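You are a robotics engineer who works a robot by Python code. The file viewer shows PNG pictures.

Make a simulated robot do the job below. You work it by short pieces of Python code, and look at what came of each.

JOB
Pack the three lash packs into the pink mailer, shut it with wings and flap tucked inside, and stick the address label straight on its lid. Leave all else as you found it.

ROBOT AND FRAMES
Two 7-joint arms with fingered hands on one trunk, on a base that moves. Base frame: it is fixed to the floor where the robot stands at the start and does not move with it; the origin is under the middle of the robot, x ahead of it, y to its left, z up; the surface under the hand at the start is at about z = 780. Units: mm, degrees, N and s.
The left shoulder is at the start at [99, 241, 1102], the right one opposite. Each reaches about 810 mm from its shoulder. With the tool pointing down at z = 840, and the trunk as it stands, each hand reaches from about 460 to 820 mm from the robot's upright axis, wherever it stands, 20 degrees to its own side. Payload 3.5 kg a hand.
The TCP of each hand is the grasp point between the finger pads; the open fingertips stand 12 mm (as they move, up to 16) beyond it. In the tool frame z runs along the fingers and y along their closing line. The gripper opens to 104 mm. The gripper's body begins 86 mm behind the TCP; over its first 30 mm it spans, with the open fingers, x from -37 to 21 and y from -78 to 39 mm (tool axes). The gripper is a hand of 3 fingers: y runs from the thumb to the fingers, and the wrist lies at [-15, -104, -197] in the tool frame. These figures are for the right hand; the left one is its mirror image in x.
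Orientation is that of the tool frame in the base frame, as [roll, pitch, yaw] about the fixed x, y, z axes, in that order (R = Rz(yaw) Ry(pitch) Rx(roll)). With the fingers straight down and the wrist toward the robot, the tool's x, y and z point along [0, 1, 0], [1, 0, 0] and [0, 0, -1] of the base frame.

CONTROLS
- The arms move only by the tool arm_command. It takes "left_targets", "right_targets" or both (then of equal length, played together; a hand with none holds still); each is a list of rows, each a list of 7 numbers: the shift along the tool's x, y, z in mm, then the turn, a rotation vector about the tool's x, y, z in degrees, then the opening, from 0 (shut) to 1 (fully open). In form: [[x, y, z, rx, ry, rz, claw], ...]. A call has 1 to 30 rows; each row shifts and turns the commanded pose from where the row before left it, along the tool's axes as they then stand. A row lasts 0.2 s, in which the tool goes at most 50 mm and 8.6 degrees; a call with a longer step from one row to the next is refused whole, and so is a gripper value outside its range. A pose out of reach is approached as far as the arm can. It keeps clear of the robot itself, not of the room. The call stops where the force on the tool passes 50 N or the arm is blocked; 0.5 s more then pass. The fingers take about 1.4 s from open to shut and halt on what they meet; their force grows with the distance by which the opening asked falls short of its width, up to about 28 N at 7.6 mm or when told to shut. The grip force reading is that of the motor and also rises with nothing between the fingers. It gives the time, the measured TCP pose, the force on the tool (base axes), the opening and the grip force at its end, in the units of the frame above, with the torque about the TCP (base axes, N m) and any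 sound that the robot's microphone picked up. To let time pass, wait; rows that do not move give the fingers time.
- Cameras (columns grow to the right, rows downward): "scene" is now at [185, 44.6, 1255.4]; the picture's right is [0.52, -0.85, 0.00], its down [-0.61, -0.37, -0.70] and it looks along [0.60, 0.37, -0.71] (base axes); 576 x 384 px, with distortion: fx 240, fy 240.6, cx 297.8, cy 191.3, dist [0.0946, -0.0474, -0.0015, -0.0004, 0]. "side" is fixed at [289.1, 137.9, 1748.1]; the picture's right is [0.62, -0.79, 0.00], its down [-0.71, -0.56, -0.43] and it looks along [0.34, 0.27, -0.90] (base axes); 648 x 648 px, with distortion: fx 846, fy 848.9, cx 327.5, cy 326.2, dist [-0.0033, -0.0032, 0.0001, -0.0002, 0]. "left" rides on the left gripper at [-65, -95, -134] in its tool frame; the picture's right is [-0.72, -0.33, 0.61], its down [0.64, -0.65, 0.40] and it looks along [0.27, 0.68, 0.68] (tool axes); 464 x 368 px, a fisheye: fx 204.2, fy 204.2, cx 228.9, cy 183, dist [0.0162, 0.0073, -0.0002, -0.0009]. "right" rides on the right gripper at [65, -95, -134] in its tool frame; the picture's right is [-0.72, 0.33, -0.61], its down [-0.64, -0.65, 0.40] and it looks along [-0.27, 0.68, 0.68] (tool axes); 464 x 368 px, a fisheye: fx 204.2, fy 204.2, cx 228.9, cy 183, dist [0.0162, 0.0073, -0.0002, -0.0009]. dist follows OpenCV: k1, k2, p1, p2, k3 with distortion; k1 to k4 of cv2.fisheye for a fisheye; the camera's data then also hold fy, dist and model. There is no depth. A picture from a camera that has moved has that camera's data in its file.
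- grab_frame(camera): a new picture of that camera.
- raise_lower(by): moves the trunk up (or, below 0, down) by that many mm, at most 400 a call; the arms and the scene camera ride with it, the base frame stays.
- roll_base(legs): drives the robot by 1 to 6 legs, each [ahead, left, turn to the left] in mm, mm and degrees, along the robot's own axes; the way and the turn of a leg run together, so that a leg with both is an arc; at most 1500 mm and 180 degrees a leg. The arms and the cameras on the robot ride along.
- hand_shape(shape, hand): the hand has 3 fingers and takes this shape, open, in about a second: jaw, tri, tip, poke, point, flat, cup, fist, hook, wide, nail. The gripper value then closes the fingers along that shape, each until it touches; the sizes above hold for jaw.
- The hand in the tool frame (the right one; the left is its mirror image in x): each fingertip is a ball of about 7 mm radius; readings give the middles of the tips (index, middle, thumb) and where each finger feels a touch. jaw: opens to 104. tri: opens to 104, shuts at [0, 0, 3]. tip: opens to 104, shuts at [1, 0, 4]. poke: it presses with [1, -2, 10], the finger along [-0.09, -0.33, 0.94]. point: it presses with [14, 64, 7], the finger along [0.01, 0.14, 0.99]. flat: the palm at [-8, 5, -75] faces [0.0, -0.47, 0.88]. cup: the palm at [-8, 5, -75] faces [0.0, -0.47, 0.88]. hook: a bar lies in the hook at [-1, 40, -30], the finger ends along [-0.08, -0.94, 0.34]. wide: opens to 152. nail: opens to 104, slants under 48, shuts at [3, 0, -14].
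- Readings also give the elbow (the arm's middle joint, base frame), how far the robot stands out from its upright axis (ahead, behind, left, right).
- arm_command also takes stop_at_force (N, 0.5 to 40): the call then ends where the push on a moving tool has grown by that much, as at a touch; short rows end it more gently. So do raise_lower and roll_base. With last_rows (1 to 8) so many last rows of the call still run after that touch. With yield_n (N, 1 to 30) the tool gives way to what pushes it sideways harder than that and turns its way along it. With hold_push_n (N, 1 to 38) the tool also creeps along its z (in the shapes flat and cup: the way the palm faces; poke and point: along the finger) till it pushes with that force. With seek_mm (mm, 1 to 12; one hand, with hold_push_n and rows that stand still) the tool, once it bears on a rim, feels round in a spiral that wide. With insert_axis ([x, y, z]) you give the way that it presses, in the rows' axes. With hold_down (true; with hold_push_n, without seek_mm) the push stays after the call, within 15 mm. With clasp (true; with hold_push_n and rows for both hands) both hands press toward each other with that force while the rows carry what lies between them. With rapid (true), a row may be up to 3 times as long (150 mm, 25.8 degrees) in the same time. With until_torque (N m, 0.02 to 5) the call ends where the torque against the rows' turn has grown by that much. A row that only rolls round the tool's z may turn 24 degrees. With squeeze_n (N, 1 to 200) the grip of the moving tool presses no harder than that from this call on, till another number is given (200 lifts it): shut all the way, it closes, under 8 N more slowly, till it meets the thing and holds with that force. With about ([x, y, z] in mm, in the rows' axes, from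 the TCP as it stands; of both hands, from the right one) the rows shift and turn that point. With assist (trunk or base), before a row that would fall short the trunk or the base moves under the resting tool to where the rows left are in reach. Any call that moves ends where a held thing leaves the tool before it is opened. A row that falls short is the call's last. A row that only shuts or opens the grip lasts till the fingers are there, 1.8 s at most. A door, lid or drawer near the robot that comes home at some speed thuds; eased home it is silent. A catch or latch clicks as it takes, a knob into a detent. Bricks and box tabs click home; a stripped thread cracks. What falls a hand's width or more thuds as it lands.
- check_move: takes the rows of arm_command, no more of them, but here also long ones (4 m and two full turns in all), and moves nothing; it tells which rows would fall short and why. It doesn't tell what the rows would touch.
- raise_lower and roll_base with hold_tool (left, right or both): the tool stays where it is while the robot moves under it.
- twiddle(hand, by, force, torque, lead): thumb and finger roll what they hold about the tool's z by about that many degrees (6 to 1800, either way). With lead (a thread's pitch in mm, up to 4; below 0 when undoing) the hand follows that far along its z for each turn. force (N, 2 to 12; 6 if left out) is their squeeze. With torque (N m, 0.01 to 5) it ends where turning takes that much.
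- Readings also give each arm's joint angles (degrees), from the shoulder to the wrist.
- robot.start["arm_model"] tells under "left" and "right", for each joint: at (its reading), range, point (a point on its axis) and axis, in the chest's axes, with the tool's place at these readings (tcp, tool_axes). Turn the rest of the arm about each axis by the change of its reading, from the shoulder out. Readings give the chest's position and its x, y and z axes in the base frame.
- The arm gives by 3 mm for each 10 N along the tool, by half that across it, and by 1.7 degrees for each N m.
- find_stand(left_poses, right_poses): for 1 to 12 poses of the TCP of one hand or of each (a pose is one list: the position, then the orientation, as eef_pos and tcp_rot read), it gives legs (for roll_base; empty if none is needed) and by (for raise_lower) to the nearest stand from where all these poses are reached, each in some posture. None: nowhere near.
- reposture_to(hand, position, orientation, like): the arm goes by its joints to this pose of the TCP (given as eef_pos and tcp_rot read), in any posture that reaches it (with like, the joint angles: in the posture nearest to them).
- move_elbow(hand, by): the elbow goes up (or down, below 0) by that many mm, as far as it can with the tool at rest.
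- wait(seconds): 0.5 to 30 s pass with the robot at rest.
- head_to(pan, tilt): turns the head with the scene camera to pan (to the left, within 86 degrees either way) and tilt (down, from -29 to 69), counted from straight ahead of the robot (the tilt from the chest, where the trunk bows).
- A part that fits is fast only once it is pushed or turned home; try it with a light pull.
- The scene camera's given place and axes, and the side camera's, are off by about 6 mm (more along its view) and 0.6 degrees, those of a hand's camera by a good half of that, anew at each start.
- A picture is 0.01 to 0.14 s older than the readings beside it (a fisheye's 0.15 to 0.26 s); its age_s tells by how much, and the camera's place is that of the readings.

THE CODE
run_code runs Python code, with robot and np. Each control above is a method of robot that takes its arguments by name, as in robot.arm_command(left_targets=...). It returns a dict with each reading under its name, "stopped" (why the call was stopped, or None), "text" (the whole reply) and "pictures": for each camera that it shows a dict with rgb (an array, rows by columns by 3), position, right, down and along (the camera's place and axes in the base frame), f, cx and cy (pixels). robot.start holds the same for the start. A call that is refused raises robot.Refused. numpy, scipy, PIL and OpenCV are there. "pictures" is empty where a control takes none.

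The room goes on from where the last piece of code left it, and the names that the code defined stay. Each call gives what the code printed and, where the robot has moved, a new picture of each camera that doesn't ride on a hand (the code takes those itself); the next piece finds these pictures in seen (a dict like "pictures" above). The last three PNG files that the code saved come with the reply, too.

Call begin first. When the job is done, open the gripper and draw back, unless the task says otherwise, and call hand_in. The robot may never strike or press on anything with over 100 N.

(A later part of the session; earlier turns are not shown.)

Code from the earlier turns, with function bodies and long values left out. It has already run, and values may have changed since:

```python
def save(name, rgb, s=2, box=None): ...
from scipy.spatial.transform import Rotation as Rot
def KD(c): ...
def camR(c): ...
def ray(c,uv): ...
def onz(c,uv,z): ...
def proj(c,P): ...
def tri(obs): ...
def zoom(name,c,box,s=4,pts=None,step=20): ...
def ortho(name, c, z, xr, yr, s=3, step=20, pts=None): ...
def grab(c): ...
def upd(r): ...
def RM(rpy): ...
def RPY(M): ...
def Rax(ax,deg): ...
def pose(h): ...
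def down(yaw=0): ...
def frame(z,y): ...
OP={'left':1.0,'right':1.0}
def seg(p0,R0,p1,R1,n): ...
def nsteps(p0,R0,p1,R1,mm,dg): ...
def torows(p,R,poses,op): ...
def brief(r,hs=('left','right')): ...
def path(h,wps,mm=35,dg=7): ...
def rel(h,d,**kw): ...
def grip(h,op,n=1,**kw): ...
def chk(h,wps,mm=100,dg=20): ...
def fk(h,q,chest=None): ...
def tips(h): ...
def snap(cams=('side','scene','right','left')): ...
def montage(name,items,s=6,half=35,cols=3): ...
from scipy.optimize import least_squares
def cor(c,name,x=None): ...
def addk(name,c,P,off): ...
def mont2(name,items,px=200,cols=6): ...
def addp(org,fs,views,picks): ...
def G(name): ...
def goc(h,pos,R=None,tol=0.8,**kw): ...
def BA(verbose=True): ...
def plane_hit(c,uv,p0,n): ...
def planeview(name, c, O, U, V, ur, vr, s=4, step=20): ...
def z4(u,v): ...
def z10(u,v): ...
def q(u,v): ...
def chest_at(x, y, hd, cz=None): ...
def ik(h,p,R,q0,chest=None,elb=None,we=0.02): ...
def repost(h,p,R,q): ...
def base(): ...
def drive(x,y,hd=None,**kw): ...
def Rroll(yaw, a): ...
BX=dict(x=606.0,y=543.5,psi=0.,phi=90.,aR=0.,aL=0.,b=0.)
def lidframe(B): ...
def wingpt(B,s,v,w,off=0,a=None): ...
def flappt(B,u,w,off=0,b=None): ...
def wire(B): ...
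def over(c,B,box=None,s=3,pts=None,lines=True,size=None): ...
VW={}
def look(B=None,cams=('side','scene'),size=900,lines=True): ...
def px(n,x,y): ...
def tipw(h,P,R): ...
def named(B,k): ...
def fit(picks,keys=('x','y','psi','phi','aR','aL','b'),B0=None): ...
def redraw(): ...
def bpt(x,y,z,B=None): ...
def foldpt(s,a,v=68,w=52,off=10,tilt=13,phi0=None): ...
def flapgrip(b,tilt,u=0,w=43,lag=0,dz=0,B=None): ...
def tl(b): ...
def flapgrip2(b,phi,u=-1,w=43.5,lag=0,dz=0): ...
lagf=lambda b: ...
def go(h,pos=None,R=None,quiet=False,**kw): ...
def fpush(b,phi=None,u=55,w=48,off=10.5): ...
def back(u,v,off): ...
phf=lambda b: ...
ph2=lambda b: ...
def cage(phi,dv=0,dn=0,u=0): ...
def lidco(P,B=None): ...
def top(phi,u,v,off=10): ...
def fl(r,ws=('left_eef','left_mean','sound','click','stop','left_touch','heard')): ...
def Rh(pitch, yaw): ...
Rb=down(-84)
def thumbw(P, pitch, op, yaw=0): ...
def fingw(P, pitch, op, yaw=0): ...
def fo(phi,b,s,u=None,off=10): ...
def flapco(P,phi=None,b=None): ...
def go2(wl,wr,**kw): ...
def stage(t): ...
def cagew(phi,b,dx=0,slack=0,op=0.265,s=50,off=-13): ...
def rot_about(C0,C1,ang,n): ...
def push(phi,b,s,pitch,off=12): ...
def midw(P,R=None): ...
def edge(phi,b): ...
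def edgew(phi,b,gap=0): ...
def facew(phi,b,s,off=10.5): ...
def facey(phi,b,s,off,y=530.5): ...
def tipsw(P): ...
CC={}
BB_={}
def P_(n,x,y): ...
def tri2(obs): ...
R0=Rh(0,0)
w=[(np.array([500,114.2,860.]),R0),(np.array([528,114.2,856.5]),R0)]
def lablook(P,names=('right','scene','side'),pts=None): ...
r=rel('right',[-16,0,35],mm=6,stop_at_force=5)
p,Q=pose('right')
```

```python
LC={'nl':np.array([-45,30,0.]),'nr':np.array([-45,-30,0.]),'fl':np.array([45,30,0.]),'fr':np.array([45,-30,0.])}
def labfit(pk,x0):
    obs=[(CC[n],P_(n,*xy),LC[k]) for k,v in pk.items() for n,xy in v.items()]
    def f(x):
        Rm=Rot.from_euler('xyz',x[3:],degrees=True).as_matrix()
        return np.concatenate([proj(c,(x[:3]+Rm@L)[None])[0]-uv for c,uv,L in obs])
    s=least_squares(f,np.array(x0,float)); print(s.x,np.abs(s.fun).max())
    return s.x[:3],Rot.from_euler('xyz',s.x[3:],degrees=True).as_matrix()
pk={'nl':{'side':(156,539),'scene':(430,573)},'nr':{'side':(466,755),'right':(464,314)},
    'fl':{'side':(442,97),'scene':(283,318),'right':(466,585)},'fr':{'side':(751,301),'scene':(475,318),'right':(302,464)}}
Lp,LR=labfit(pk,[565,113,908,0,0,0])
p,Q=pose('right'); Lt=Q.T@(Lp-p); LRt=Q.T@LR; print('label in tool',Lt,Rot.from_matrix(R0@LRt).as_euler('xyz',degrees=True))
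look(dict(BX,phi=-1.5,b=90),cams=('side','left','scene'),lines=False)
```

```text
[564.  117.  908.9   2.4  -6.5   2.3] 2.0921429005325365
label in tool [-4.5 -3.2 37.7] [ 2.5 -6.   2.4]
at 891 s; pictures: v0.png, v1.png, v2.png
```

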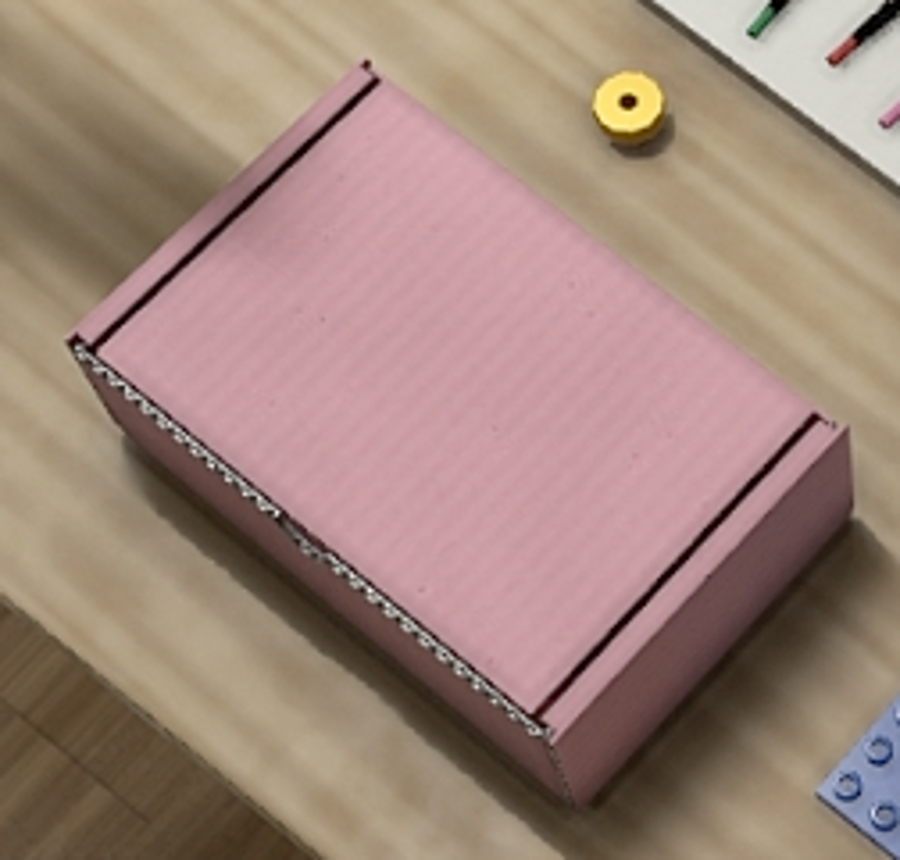

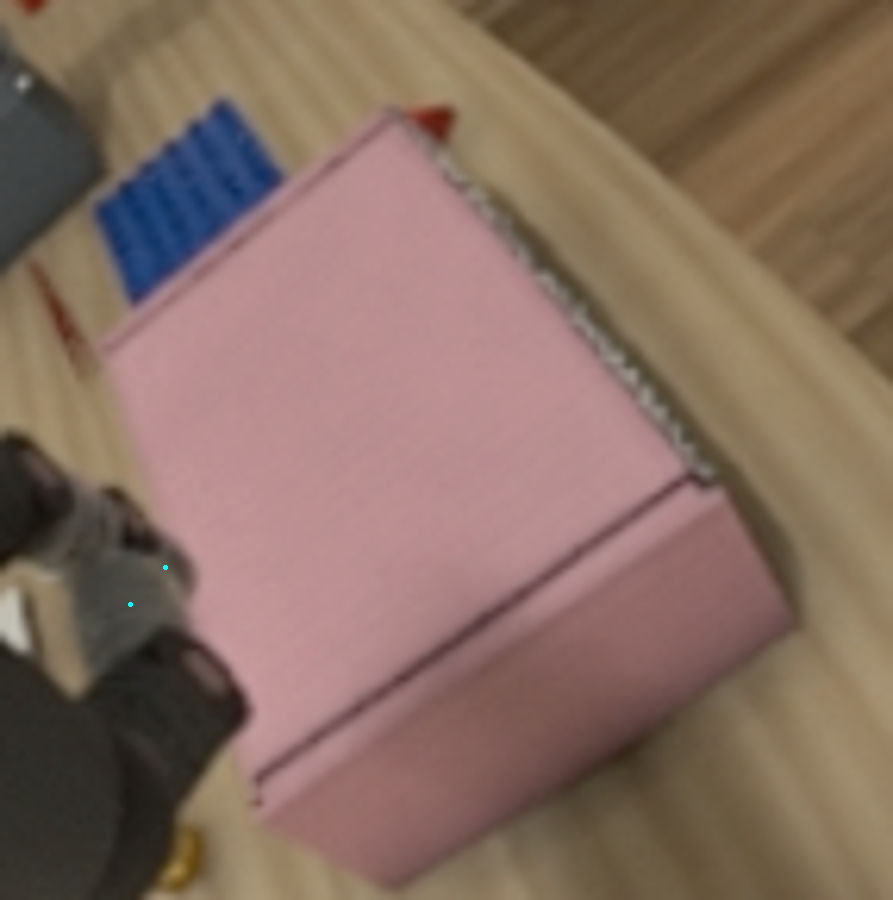

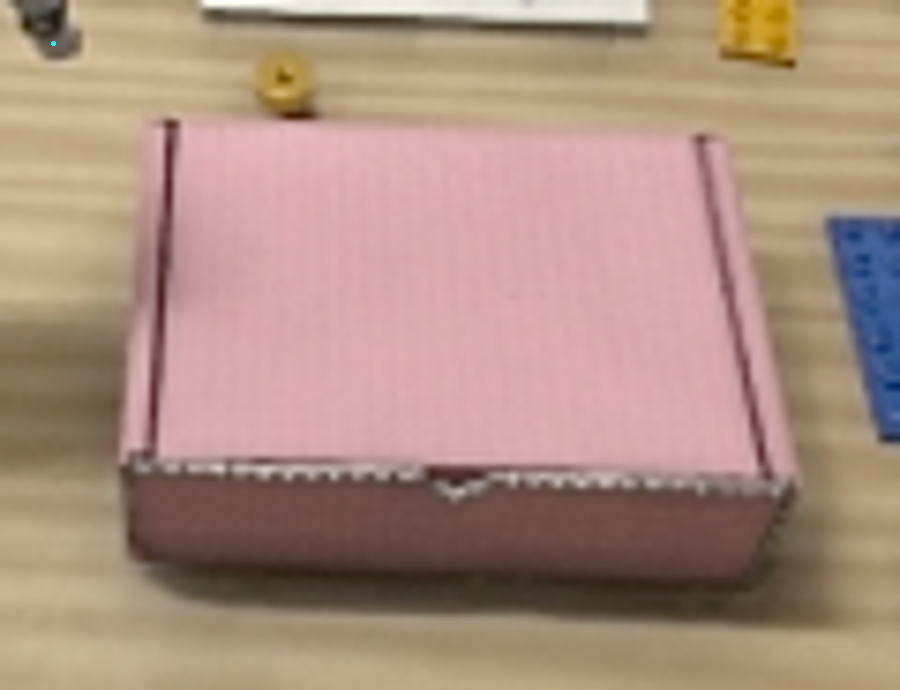

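```python
fit([('side','nl',67,343),('side','nr',553,742),('side','fr',848,428),('side','fl',365,61),('side','nrb',578,806),('scene','nl',121,458),('scene','nr',797,487),('left','nl',722,490),('left','nlb',795,622),('left','fl',255,815)],keys=('x','y','psi'),B0=dict(BX,phi=-1.5,b=90))
c,box,s=VW['side']
LID=np.array([onz(c,px('side',*xy)[1],z) for xy,z in (((100,350),853.3),((535,715),853.3),((815,414),856),((381,80),856))])
print(LID,LID.mean(0))
for a,b in ((0,3),(1,2)): d=LID[b]-LID[a]; print('side edge yaw',np.degrees(np.arctan2(d[1],d[0])))
for a,b in ((1,0),(2,3)): d=LID[b]-LID[a]; print('long edge yaw',np.degrees(np.arctan2(d[1],d[0]))-90)
def labw(alpha,h,vfar=23,dyaw=0,dy=0):
    Rz=Rax([0,0,1],BX['psi']+dyaw); Rl_=Rz@Rax([0,1,0],alpha)
    far=bpt(-vfar,dy,856+h)
    Pc=far-Rl_@np.array([45,0,0.]); Q=Rl_@LRt.T
    return Pc-Q@Lt,Q
p,Q=pose('right')
w=[(np.array([500,160,950.]),Rh(15,0)),(np.array([490,400,960.]),Rh(28,0)),labw(28,50),labw(28,25)]
chk('right',w)
```

```text
{'x': 587.3, 'y': 526.1, 'psi': -1.4, 'phi': -1.5, 'aR': 90, 'aL': 90, 'b': 90} [1.5 0.1 1.1 1.4 2.3 0.7 0.4 0.7 0.7 0.7]
[[456.  626.4 853.3]
 [449.9 430.9 853.3]
 [582.3 426.8 856. ]
 [587.5 622.9 856. ]] [518.9 526.8 854.6]
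side edge yaw -1.5612715893379223
side edge yaw -1.7411910683269398
long edge yaw -1.7660498628581252
long edge yaw -1.528615170185546
every row is in reach
right fingertips at the last pose, as now bent (base frame): [[492.0, 521.0, 915.0], [492.0, 537.0, 914.0], [497.0, 526.0, 923.0]]
at 891 s; pictures: scene, side
```

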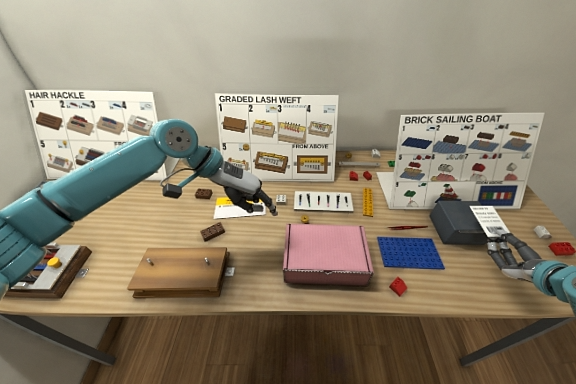

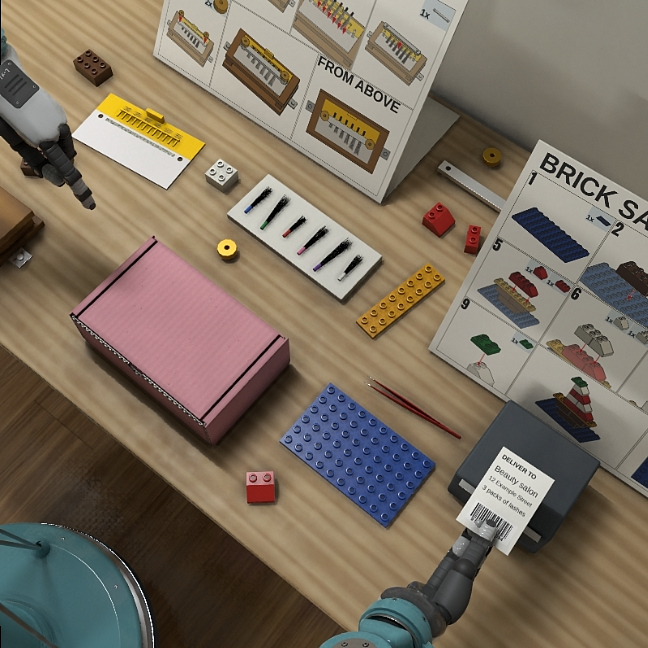

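```python
BX.update(psi=-1.65,y=526.7,x=586.8)
w=[(np.array([500,160,950.]),Rh(15,0)),(np.array([490,400,960.]),Rh(28,0)),labw(28,50),labw(28,20)]
r=go('right',wps=w[:3],mm=18,dg=4,quiet=True)
r=go('right',*w[3],mm=8)
Pl=tips('left')[0]
go('left',*tipw('left',[565,600,930],Rb),mm=12,quiet=True)
def labpred():
    p,Q=pose('right'); return np.array([p+Q@(Lt+LRt@LC[k]) for k in ('nl','nr','fr','fl')])
print(labpred())
lablook(labpred().mean(0),names=('left','scene','side'),pts=labpred())
```

```text
t=898.2 stop=None
 right p=[491.4, 526.1, 917.7] rpy=[-124.1, -3.4, -92.6] F=[0.5, 0.4, -0.1] T=[0.0, -0.01, 0.0] gap=0.1 gf=11.9
   q=[74.5, 22.3, -95.0, 112.6, 48.6, -90.9, -85.0] elbow=[372.9, 281.6, 1143.7]
   right_touch: [[5.5, 0.6, 2.9], [-11.5, -0.5, 2.5], [-0.8, 0.0, 3.2]]
   right joints allow a turn about the tool's z of: [150.0, -110.0]
   err [ 0.5 -0.5  1.9] 0.3 deg
[[485.8 559.  920.3]
 [483.9 499.  920.2]
 [563.2 496.6 877.6]
 [565.1 556.6 877.7]]
at 900 s; pictures: scene, side, le.png, sc.png, si.png
```

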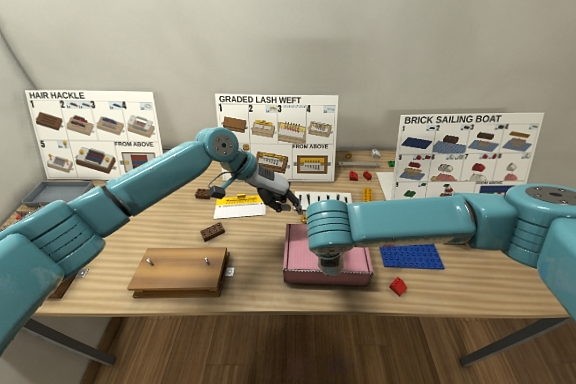

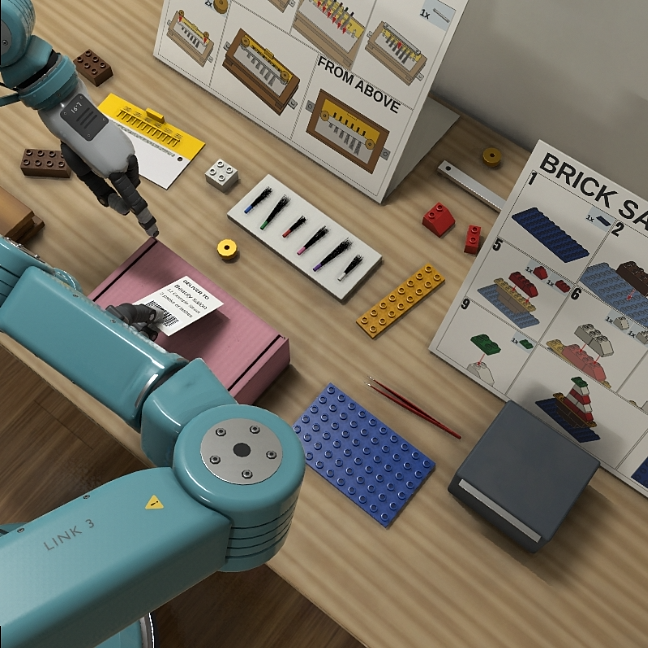

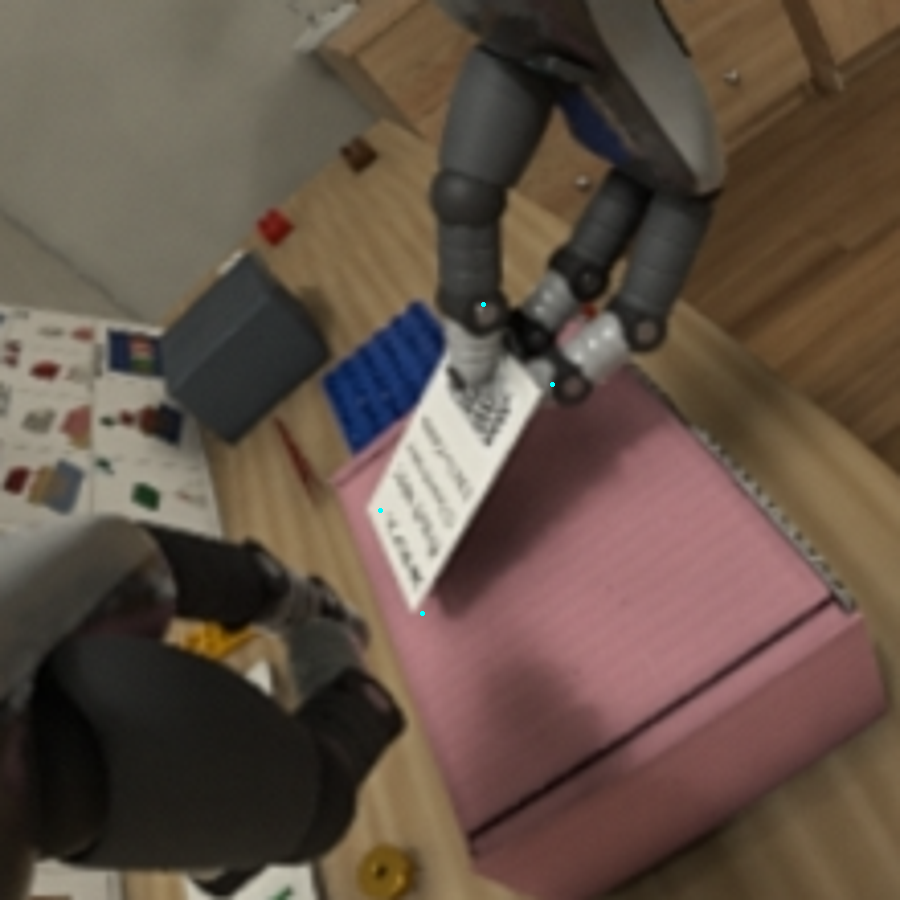

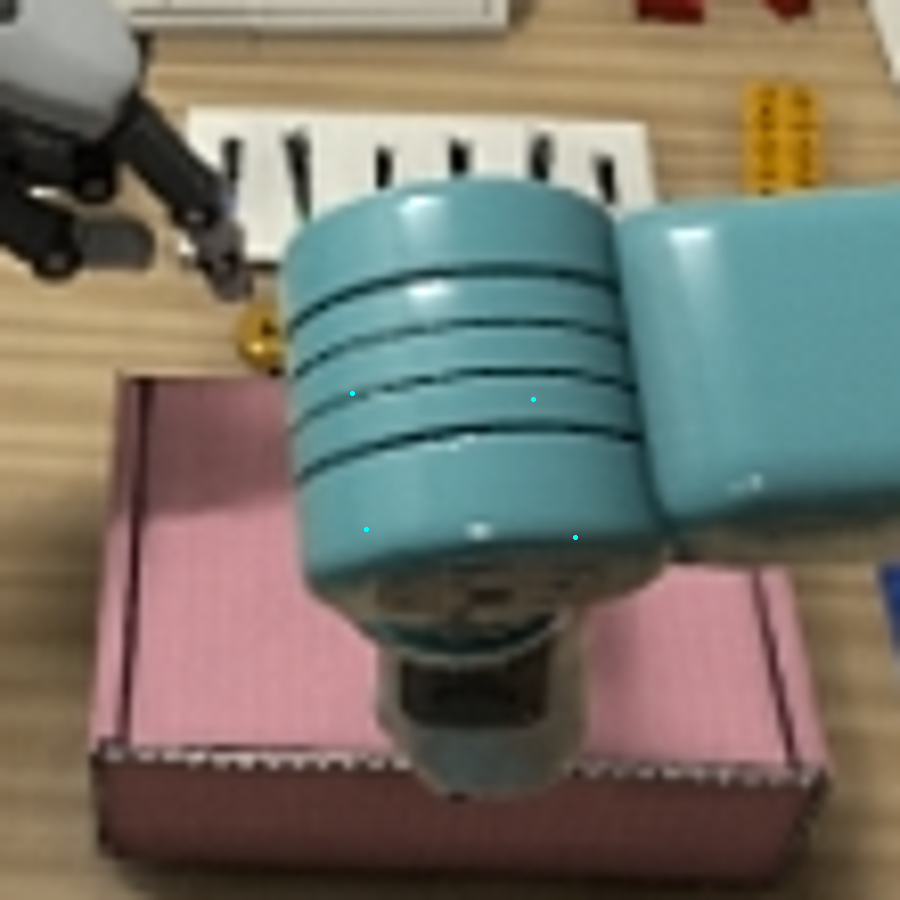

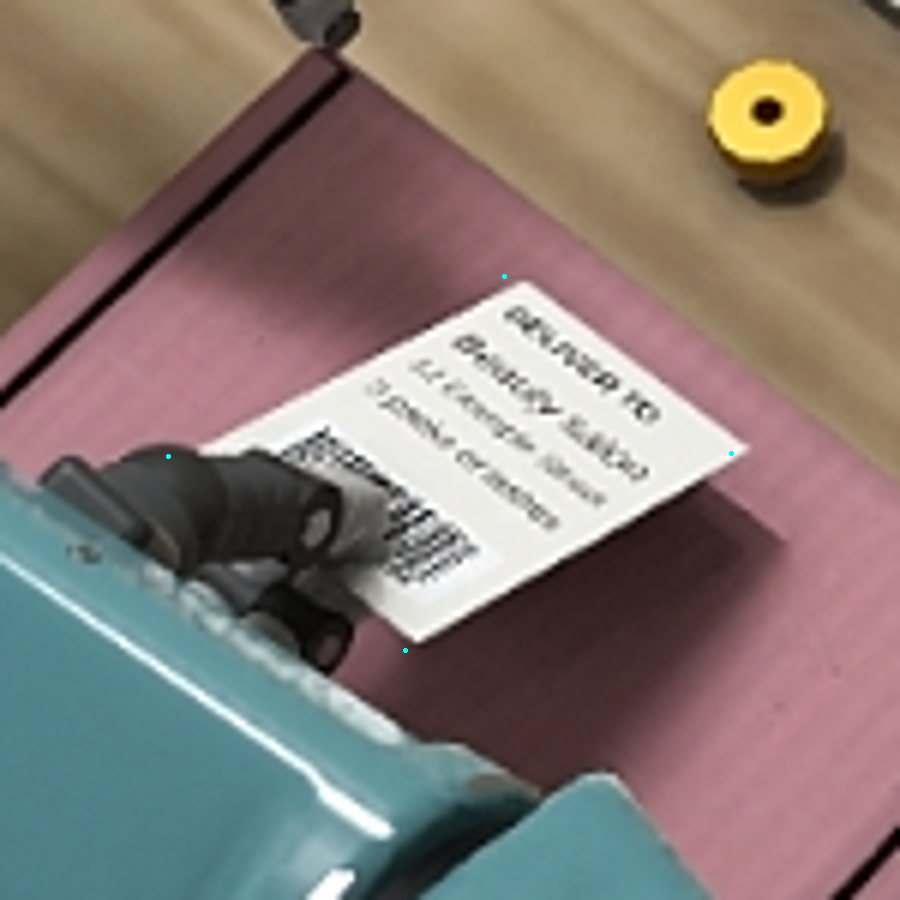

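```python
pk={'nr':{'side':(417,644)},'nl':{'left':(549,392)},'fl':{'side':(527,280),'left':(414,610)},'fr':{'side':(751,448),'left':(367,509)}}
Lp,LR=labfit(pk,list(labpred().mean(0))+[0,28,-1.6])
print(np.array([Lp+LR@LC[k] for k in ('nl','nr','fr','fl')]))
# lid edges in the same side picture
c=CC['side']
a=onz(c,P_('side',360,70),856); b=onz(c,P_('side',895,479),856); d=a-b; print('hinge edge',a,b,np.degrees(np.arctan2(d[1],d[0]))-90)
a=onz(c,P_('side',527,280),878); b=onz(c,P_('side',751,448),878); d=a-b; print('label far edge',a,b,np.degrees(np.arctan2(d[1],d[0]))-90,np.linalg.norm(d))
lablook(labpred().mean(0),names=('right',),pts=labpred())
```

```text
[526.8 525.4 899.2  -3.4  27.   -3.1] 0.6728390633091692
[[487.6 557.5 918. ]
 [485.9 497.6 921.2]
 [566.  493.3 880.3]
 [567.6 553.1 877.1]]
hinge edge [589.2 622.3 856. ] [585.7 476.9 856. ] -1.379920301984697
label far edge [567.  552.5 878. ] [566.3 494.4 878. ] -0.6674050807515783 58.16691742230252
at 900 s; pictures: ri.png
```

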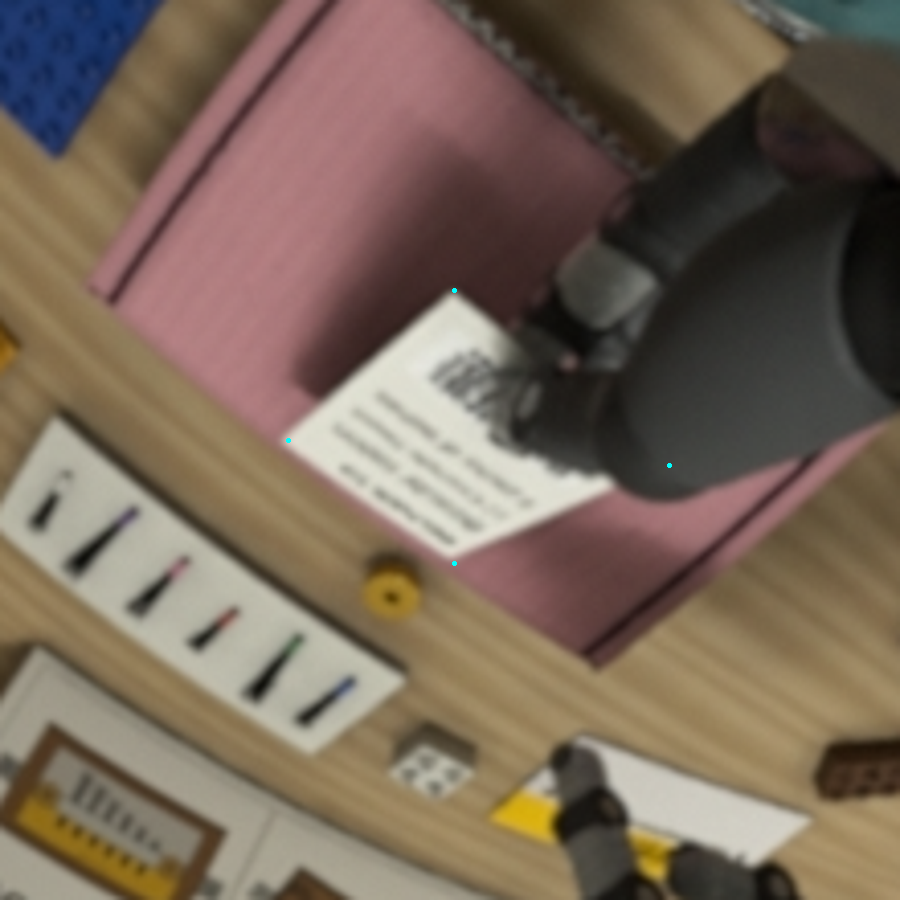

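```python
pk={'nr':{'side':(417,644),'right':(455,288)},'nl':{'left':(549,392)},'fl':{'side':(527,280),'left':(414,610),'right':(453,559)},'fr':{'side':(751,448),'left':(367,509),'right':(284,440)}}
Lp,LR=labfit(pk,list(labpred().mean(0))+[0,28,-1.6])
p,Q=pose('right'); Lt=Q.T@(Lp-p); LRt=Q.T@LR; print('label in tool',Lt,Rot.from_matrix(R0@LRt).as_euler('xyz',degrees=True))
BX['psi']=-1.55
goc('right',*labw(27,6,vfar=22),mm=4,dg=2)
print(labpred())
lablook(labpred().mean(0),names=('left','right','side'),pts=labpred())
```

```text
[525.9 526.4 898.4  -1.9  27.1  -2.9] 2.0283760343250776
label in tool [-3.2 -3.4 39.3] [ 1.1 -7.1  1.3]
t=901.8 stop=None
 right p=[489.3, 527.0, 900.5] rpy=[-123.9, -1.4, -91.7] F=[0.6, 0.4, 0.4] T=[0.0, 0.01, 0.04] gap=0.1 gf=12.8
   q=[72.6, 23.6, -96.1, 112.6, 45.7, -87.2, -85.4] elbow=[366.3, 273.3, 1137.0]
   right_touch: [[5.0, 0.1, 1.8], [-10.9, 0.4, 3.5], [-1.2, -0.3, 3.4]]
   right joints allow a turn about the tool's z of: [150.0, -110.0]
[[484.3 559.4 901.8]
 [483.2 499.4 901.5]
 [563.5 498.1 860.9]
 [564.6 558.  861.2]]
at 902 s; pictures: scene, side, le.png, ri.png, si.png
```

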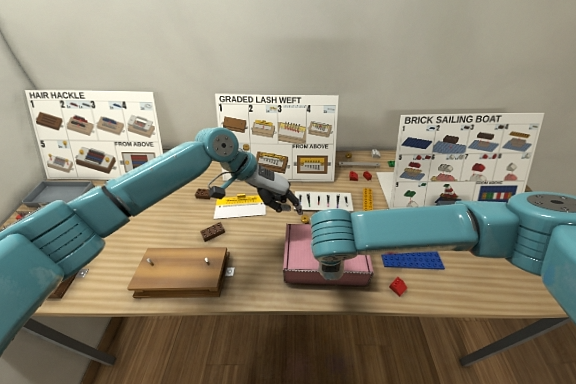

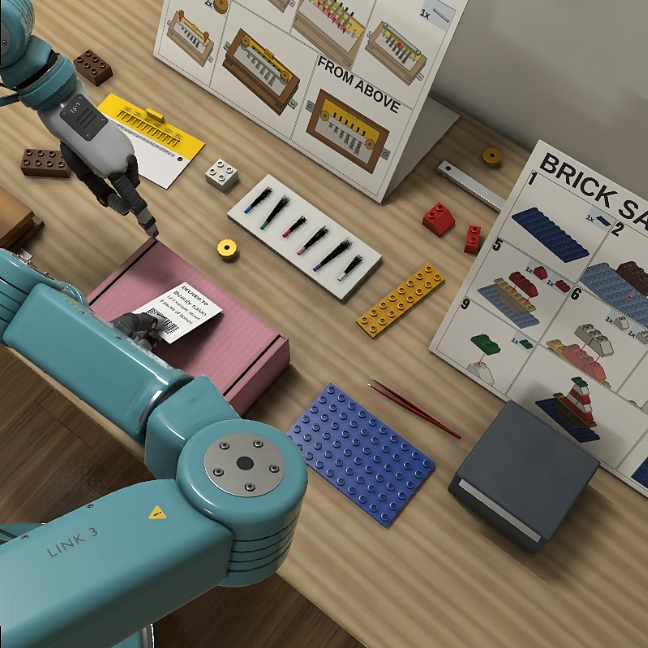

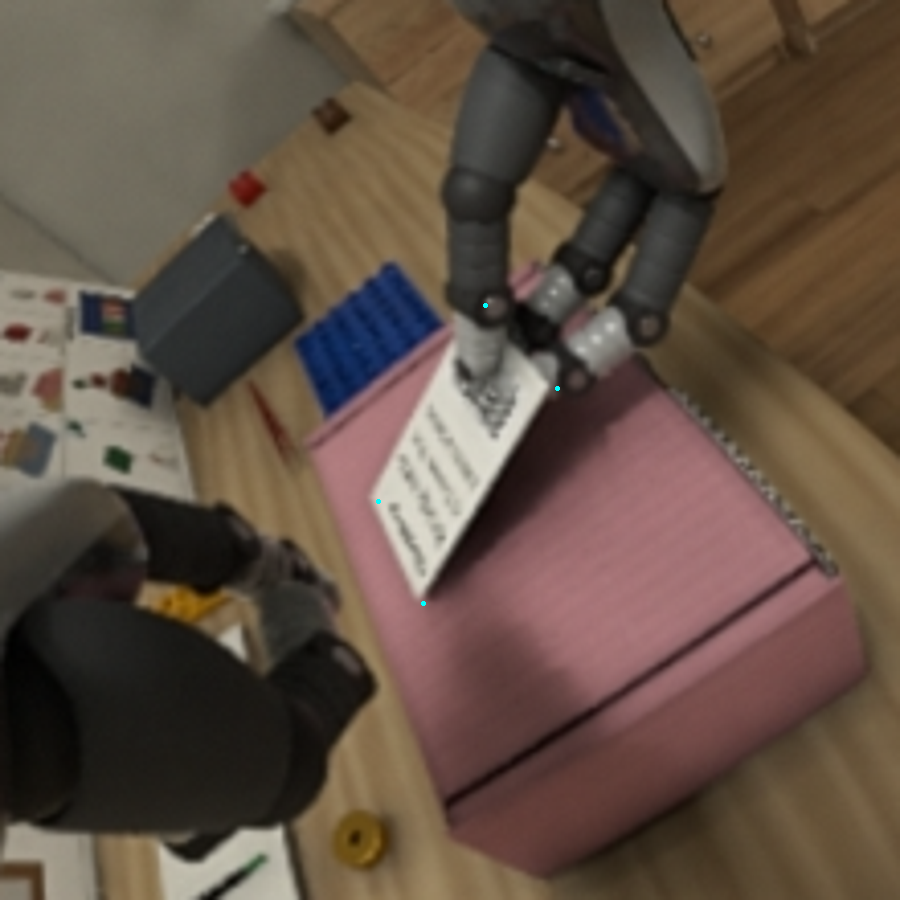

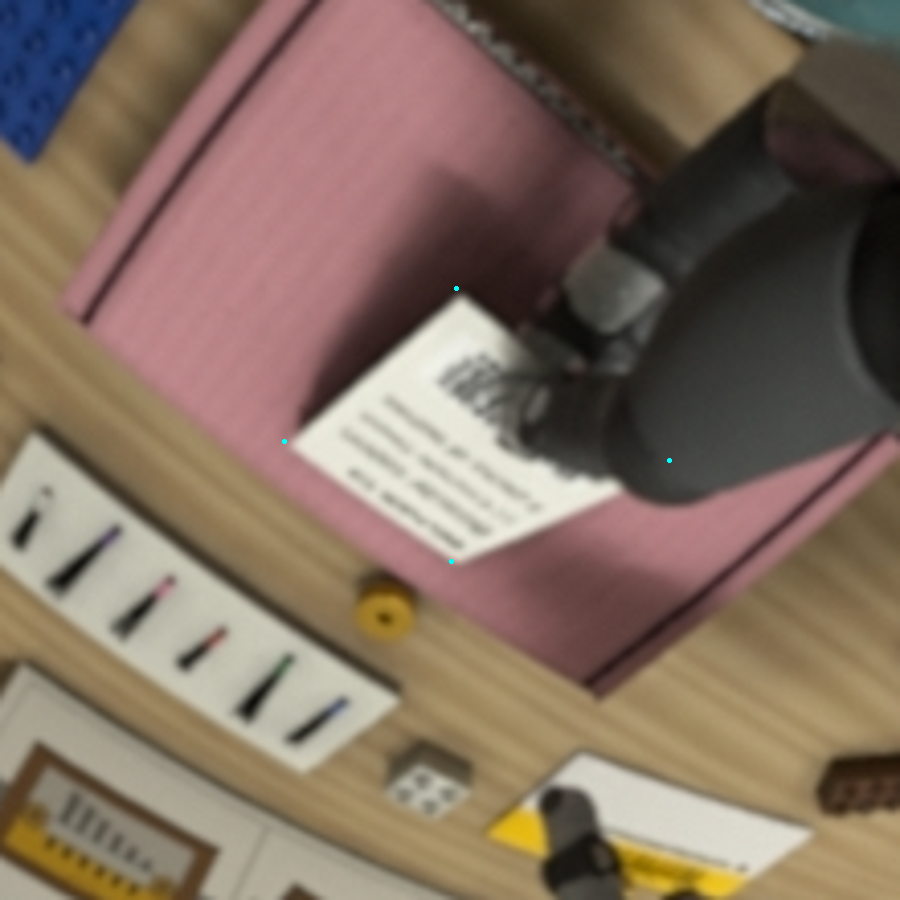

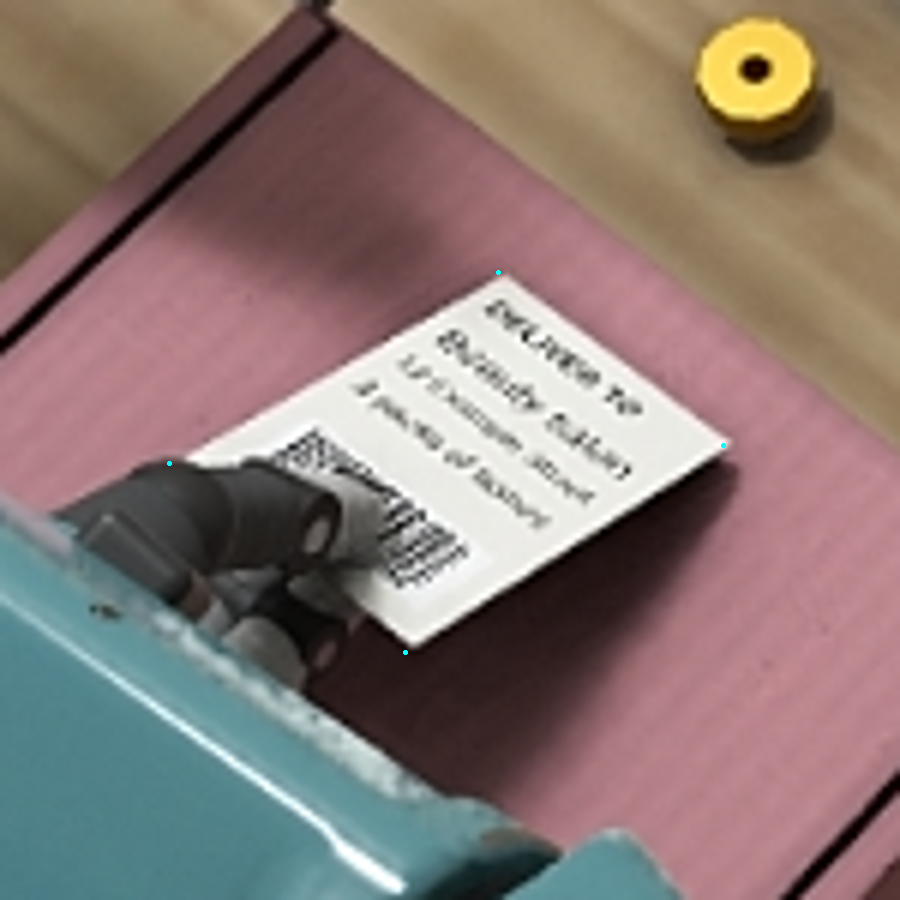

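```python
r=go('right',*labw(27,-2,vfar=22.5,dyaw=-0.3,dy=-0.5),mm=1.5,dg=1,stop_at_force=2.5)
r=upd(robot.wait(seconds=1)); fl(r,('right_mean','right_touch'))
print(labpred())
Pc=bpt(-22.5-11*np.cos(np.radians(26)),0,856+11*np.sin(np.radians(26)))   # spot on the label
Pb=Pc+np.array([np.sin(np.radians(26)),0,np.cos(np.radians(26))])*8
print(Pc,Pb)
go('left',wps=[tipw('left',Pb+[2,0,40],Rb),tipw('left',Pb+[0,0,9],Rb)],mm=10,quiet=True); print(tips('left')[0])
lablook(labpred().mean(0),names=('left','right','side'),pts=np.vstack([labpred(),tips('left')[:1]]))
```

```text
t=903.4 stop=None
 right p=[488.8, 527.3, 893.3] rpy=[-123.8, -1.9, -92.7] F=[0.5, 0.1, 0.2] T=[0.01, 0.0, 0.0] gap=0.1 gf=12.2
   q=[71.8, 22.7, -96.6, 111.3, 44.9, -87.4, -84.5] elbow=[367.3, 278.5, 1130.7]
   right_touch: [[5.8, 0.6, 2.3], [-10.7, 0.0, 3.0], [-0.8, -0.2, 3.1]]
   right joints allow a turn about the tool's z of: [150.0, -110.0]
   err [-0.8  0.4 -0.4] 0.4 deg
['right_mean force: [0.17, 0.09, 0.02]', 'right_touch: [[5.1, 0.1, 2.7], [-10.9, -0.1, 3.1], [-1.5, -0.4, 2.9]]']
[[484.3 560.2 894.1]
 [482.1 500.2 894.3]
 [562.4 497.1 853.7]
 [564.6 557.1 853.5]]
[554.4 527.6 860.8] [557.9 527.6 868. ]
[559.3 526.2 876.5]
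at 907 s; pictures: scene, side, le.png, ri.png, si.png
```

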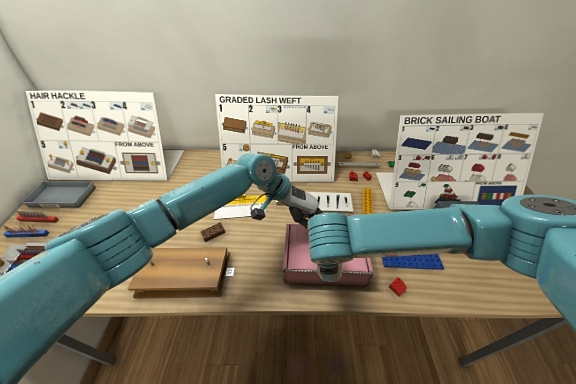

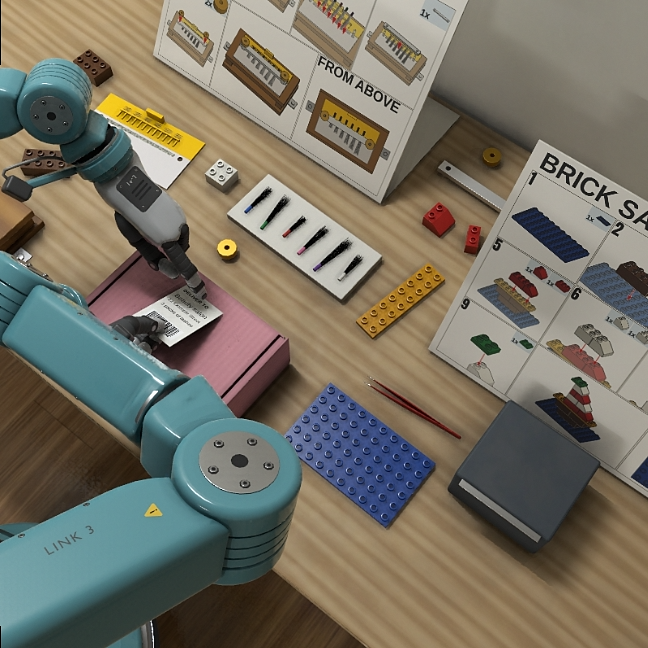

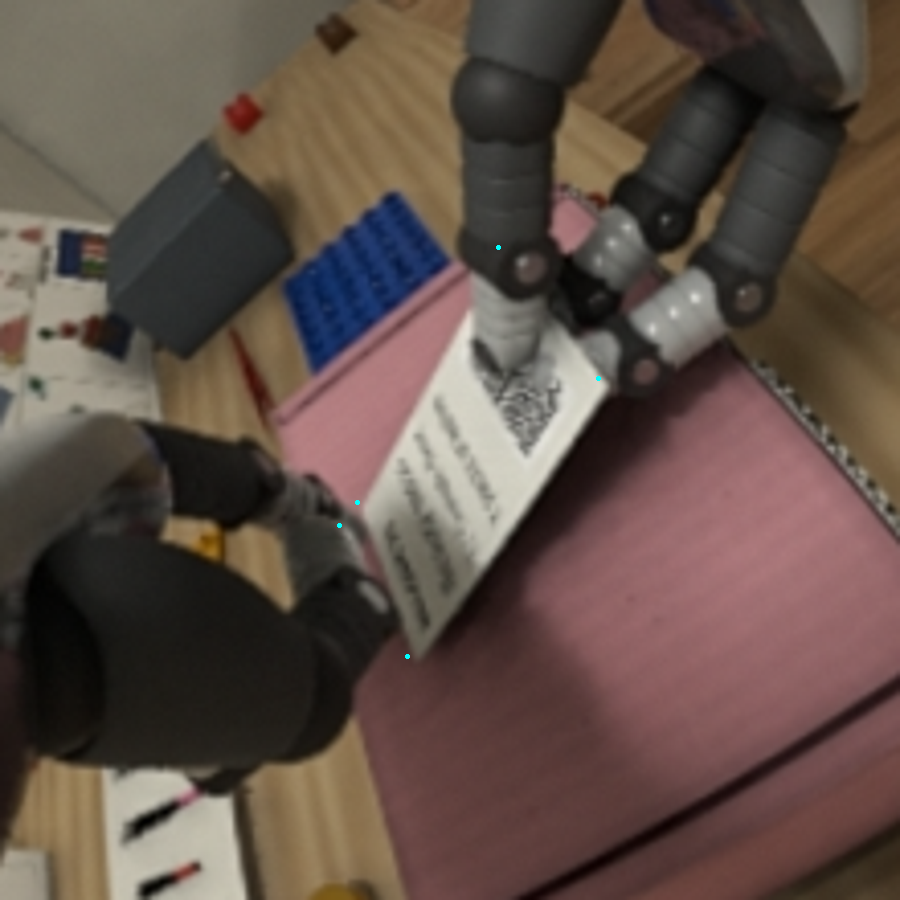

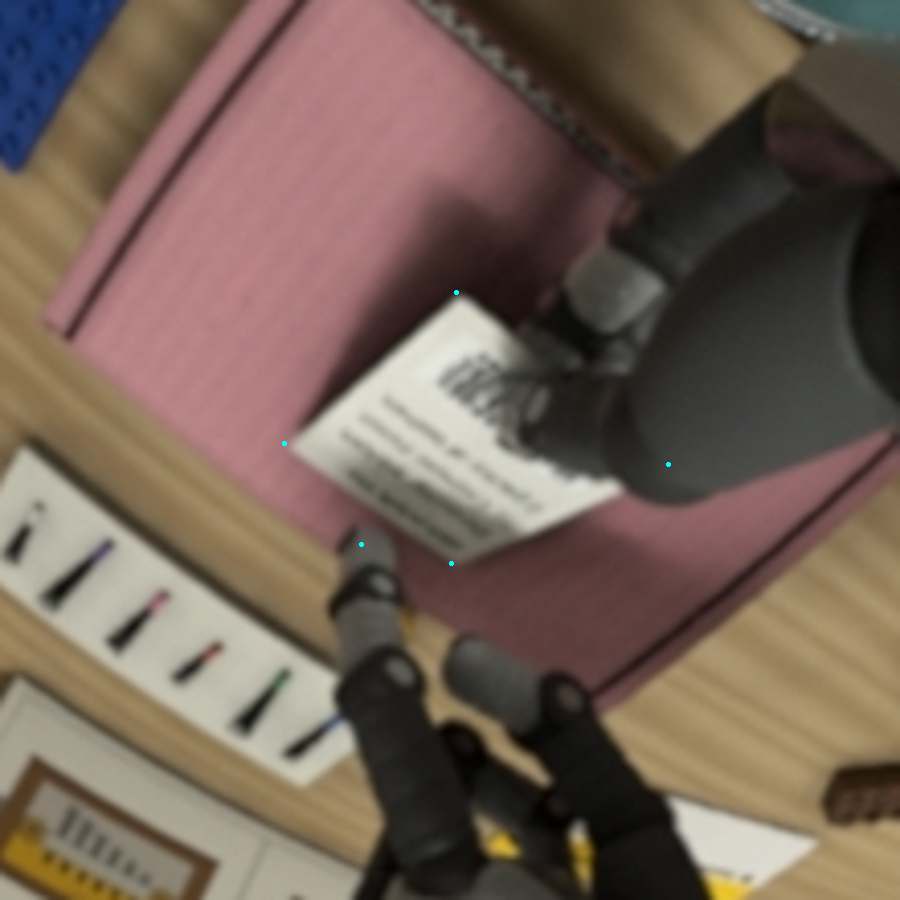

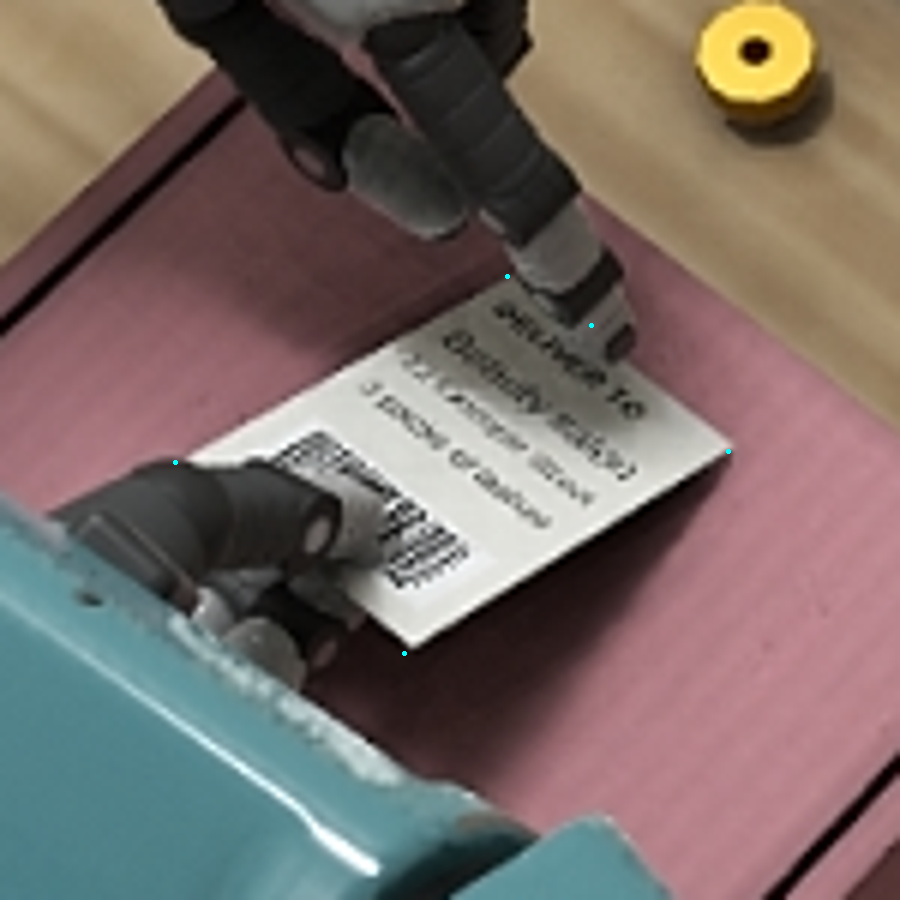

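```python
p,Q=pose('right')
r=go('right',p+[-2.5,-0.3,-6],Rax([0,0,1],0.3)@Q,mm=1.2,stop_at_force=2)
r=upd(robot.wait(seconds=0.8)); fl(r,('right_mean','right_touch'))
go('left',*tipw('left',[554,527.5,872],Rb),mm=3,quiet=True); print(tips('left')[0])
r=upd(robot.arm_command(left_targets=[[0,0,0,0,0,0,OP['left']]]*12,hold_push_n=2,hold_down=True)); brief(r,('left',)); print(tips('left')[0])
r=upd(robot.wait(seconds=1)); fl(r,('mean','touch'))
lablook([525,527,870],names=('left','right','side'),pts=tips('left')[:1])
```

```text
t=908.7 stop=None
 right p=[485.9, 528.9, 888.2] rpy=[-123.8, -1.9, -92.1] F=[0.4, 0.5, 0.6] T=[0.02, -0.03, 0.01] gap=0.1 gf=12.2
   q=[71.0, 22.7, -97.4, 110.9, 43.8, -86.5, -84.7] elbow=[365.5, 277.5, 1130.5]
   right_touch: [[5.1, 0.1, 3.7], [-11.3, -0.5, 2.9], [-1.7, 0.1, 3.0]]
   right joints allow a turn about the tool's z of: [140.0, -110.0]
   err [-0.3  1.7  1.2] 0.3 deg
['right_mean force: [-0.09, -0.12, 0.08]', 'right_touch: [[5.2, -0.1, 2.8], [-10.9, 0.4, 3.2], [-0.8, 0.1, 3.3]]']
[554.1 527.3 871. ]
t=913.3 stop=None
 left p=[561.0, 589.4, 864.2] rpy=[179.7, -0.4, 5.9] F=[0.2, 0.1, 0.8] T=[-0.11, 0.03, 0.03] gap=96.1 gf=0.1
   q=[61.2, 10.6, -67.2, 62.6, 79.4, -58.6, -46.4] elbow=[355.1, 877.5, 1094.4]
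   left_mean force: [0.29, 0.06, 0.71]
   left_still pressing with: 2
   left_touch: [[-17.7, 68.0, 4.9], None, None]
   right_mean force: [0.02, 0.03, 0.13]
   right_touch: [[6.1, 1.7, 2.5], [-10.8, -0.2, 2.6], [-0.7, -0.8, 4.5]]
   left joints allow a turn about the tool's z of: [30.0, -90.0]
[553.7 525.5 866.2]
['left_mean force: [0.19, 0.03, 1.98]', 'left_touch: [[-18.2, 67.2, 5.3], -, -]', 'right_mean force: [-0.57, 0.16, -0.17]', 'right_touch: [[4.8, 1.3, 3.4], [-10.8, 0.0, 3.5], [-0.8, 0.6, 3.4]]']
at 914 s; pictures: scene, side, le.png, ri.png, si.png
```

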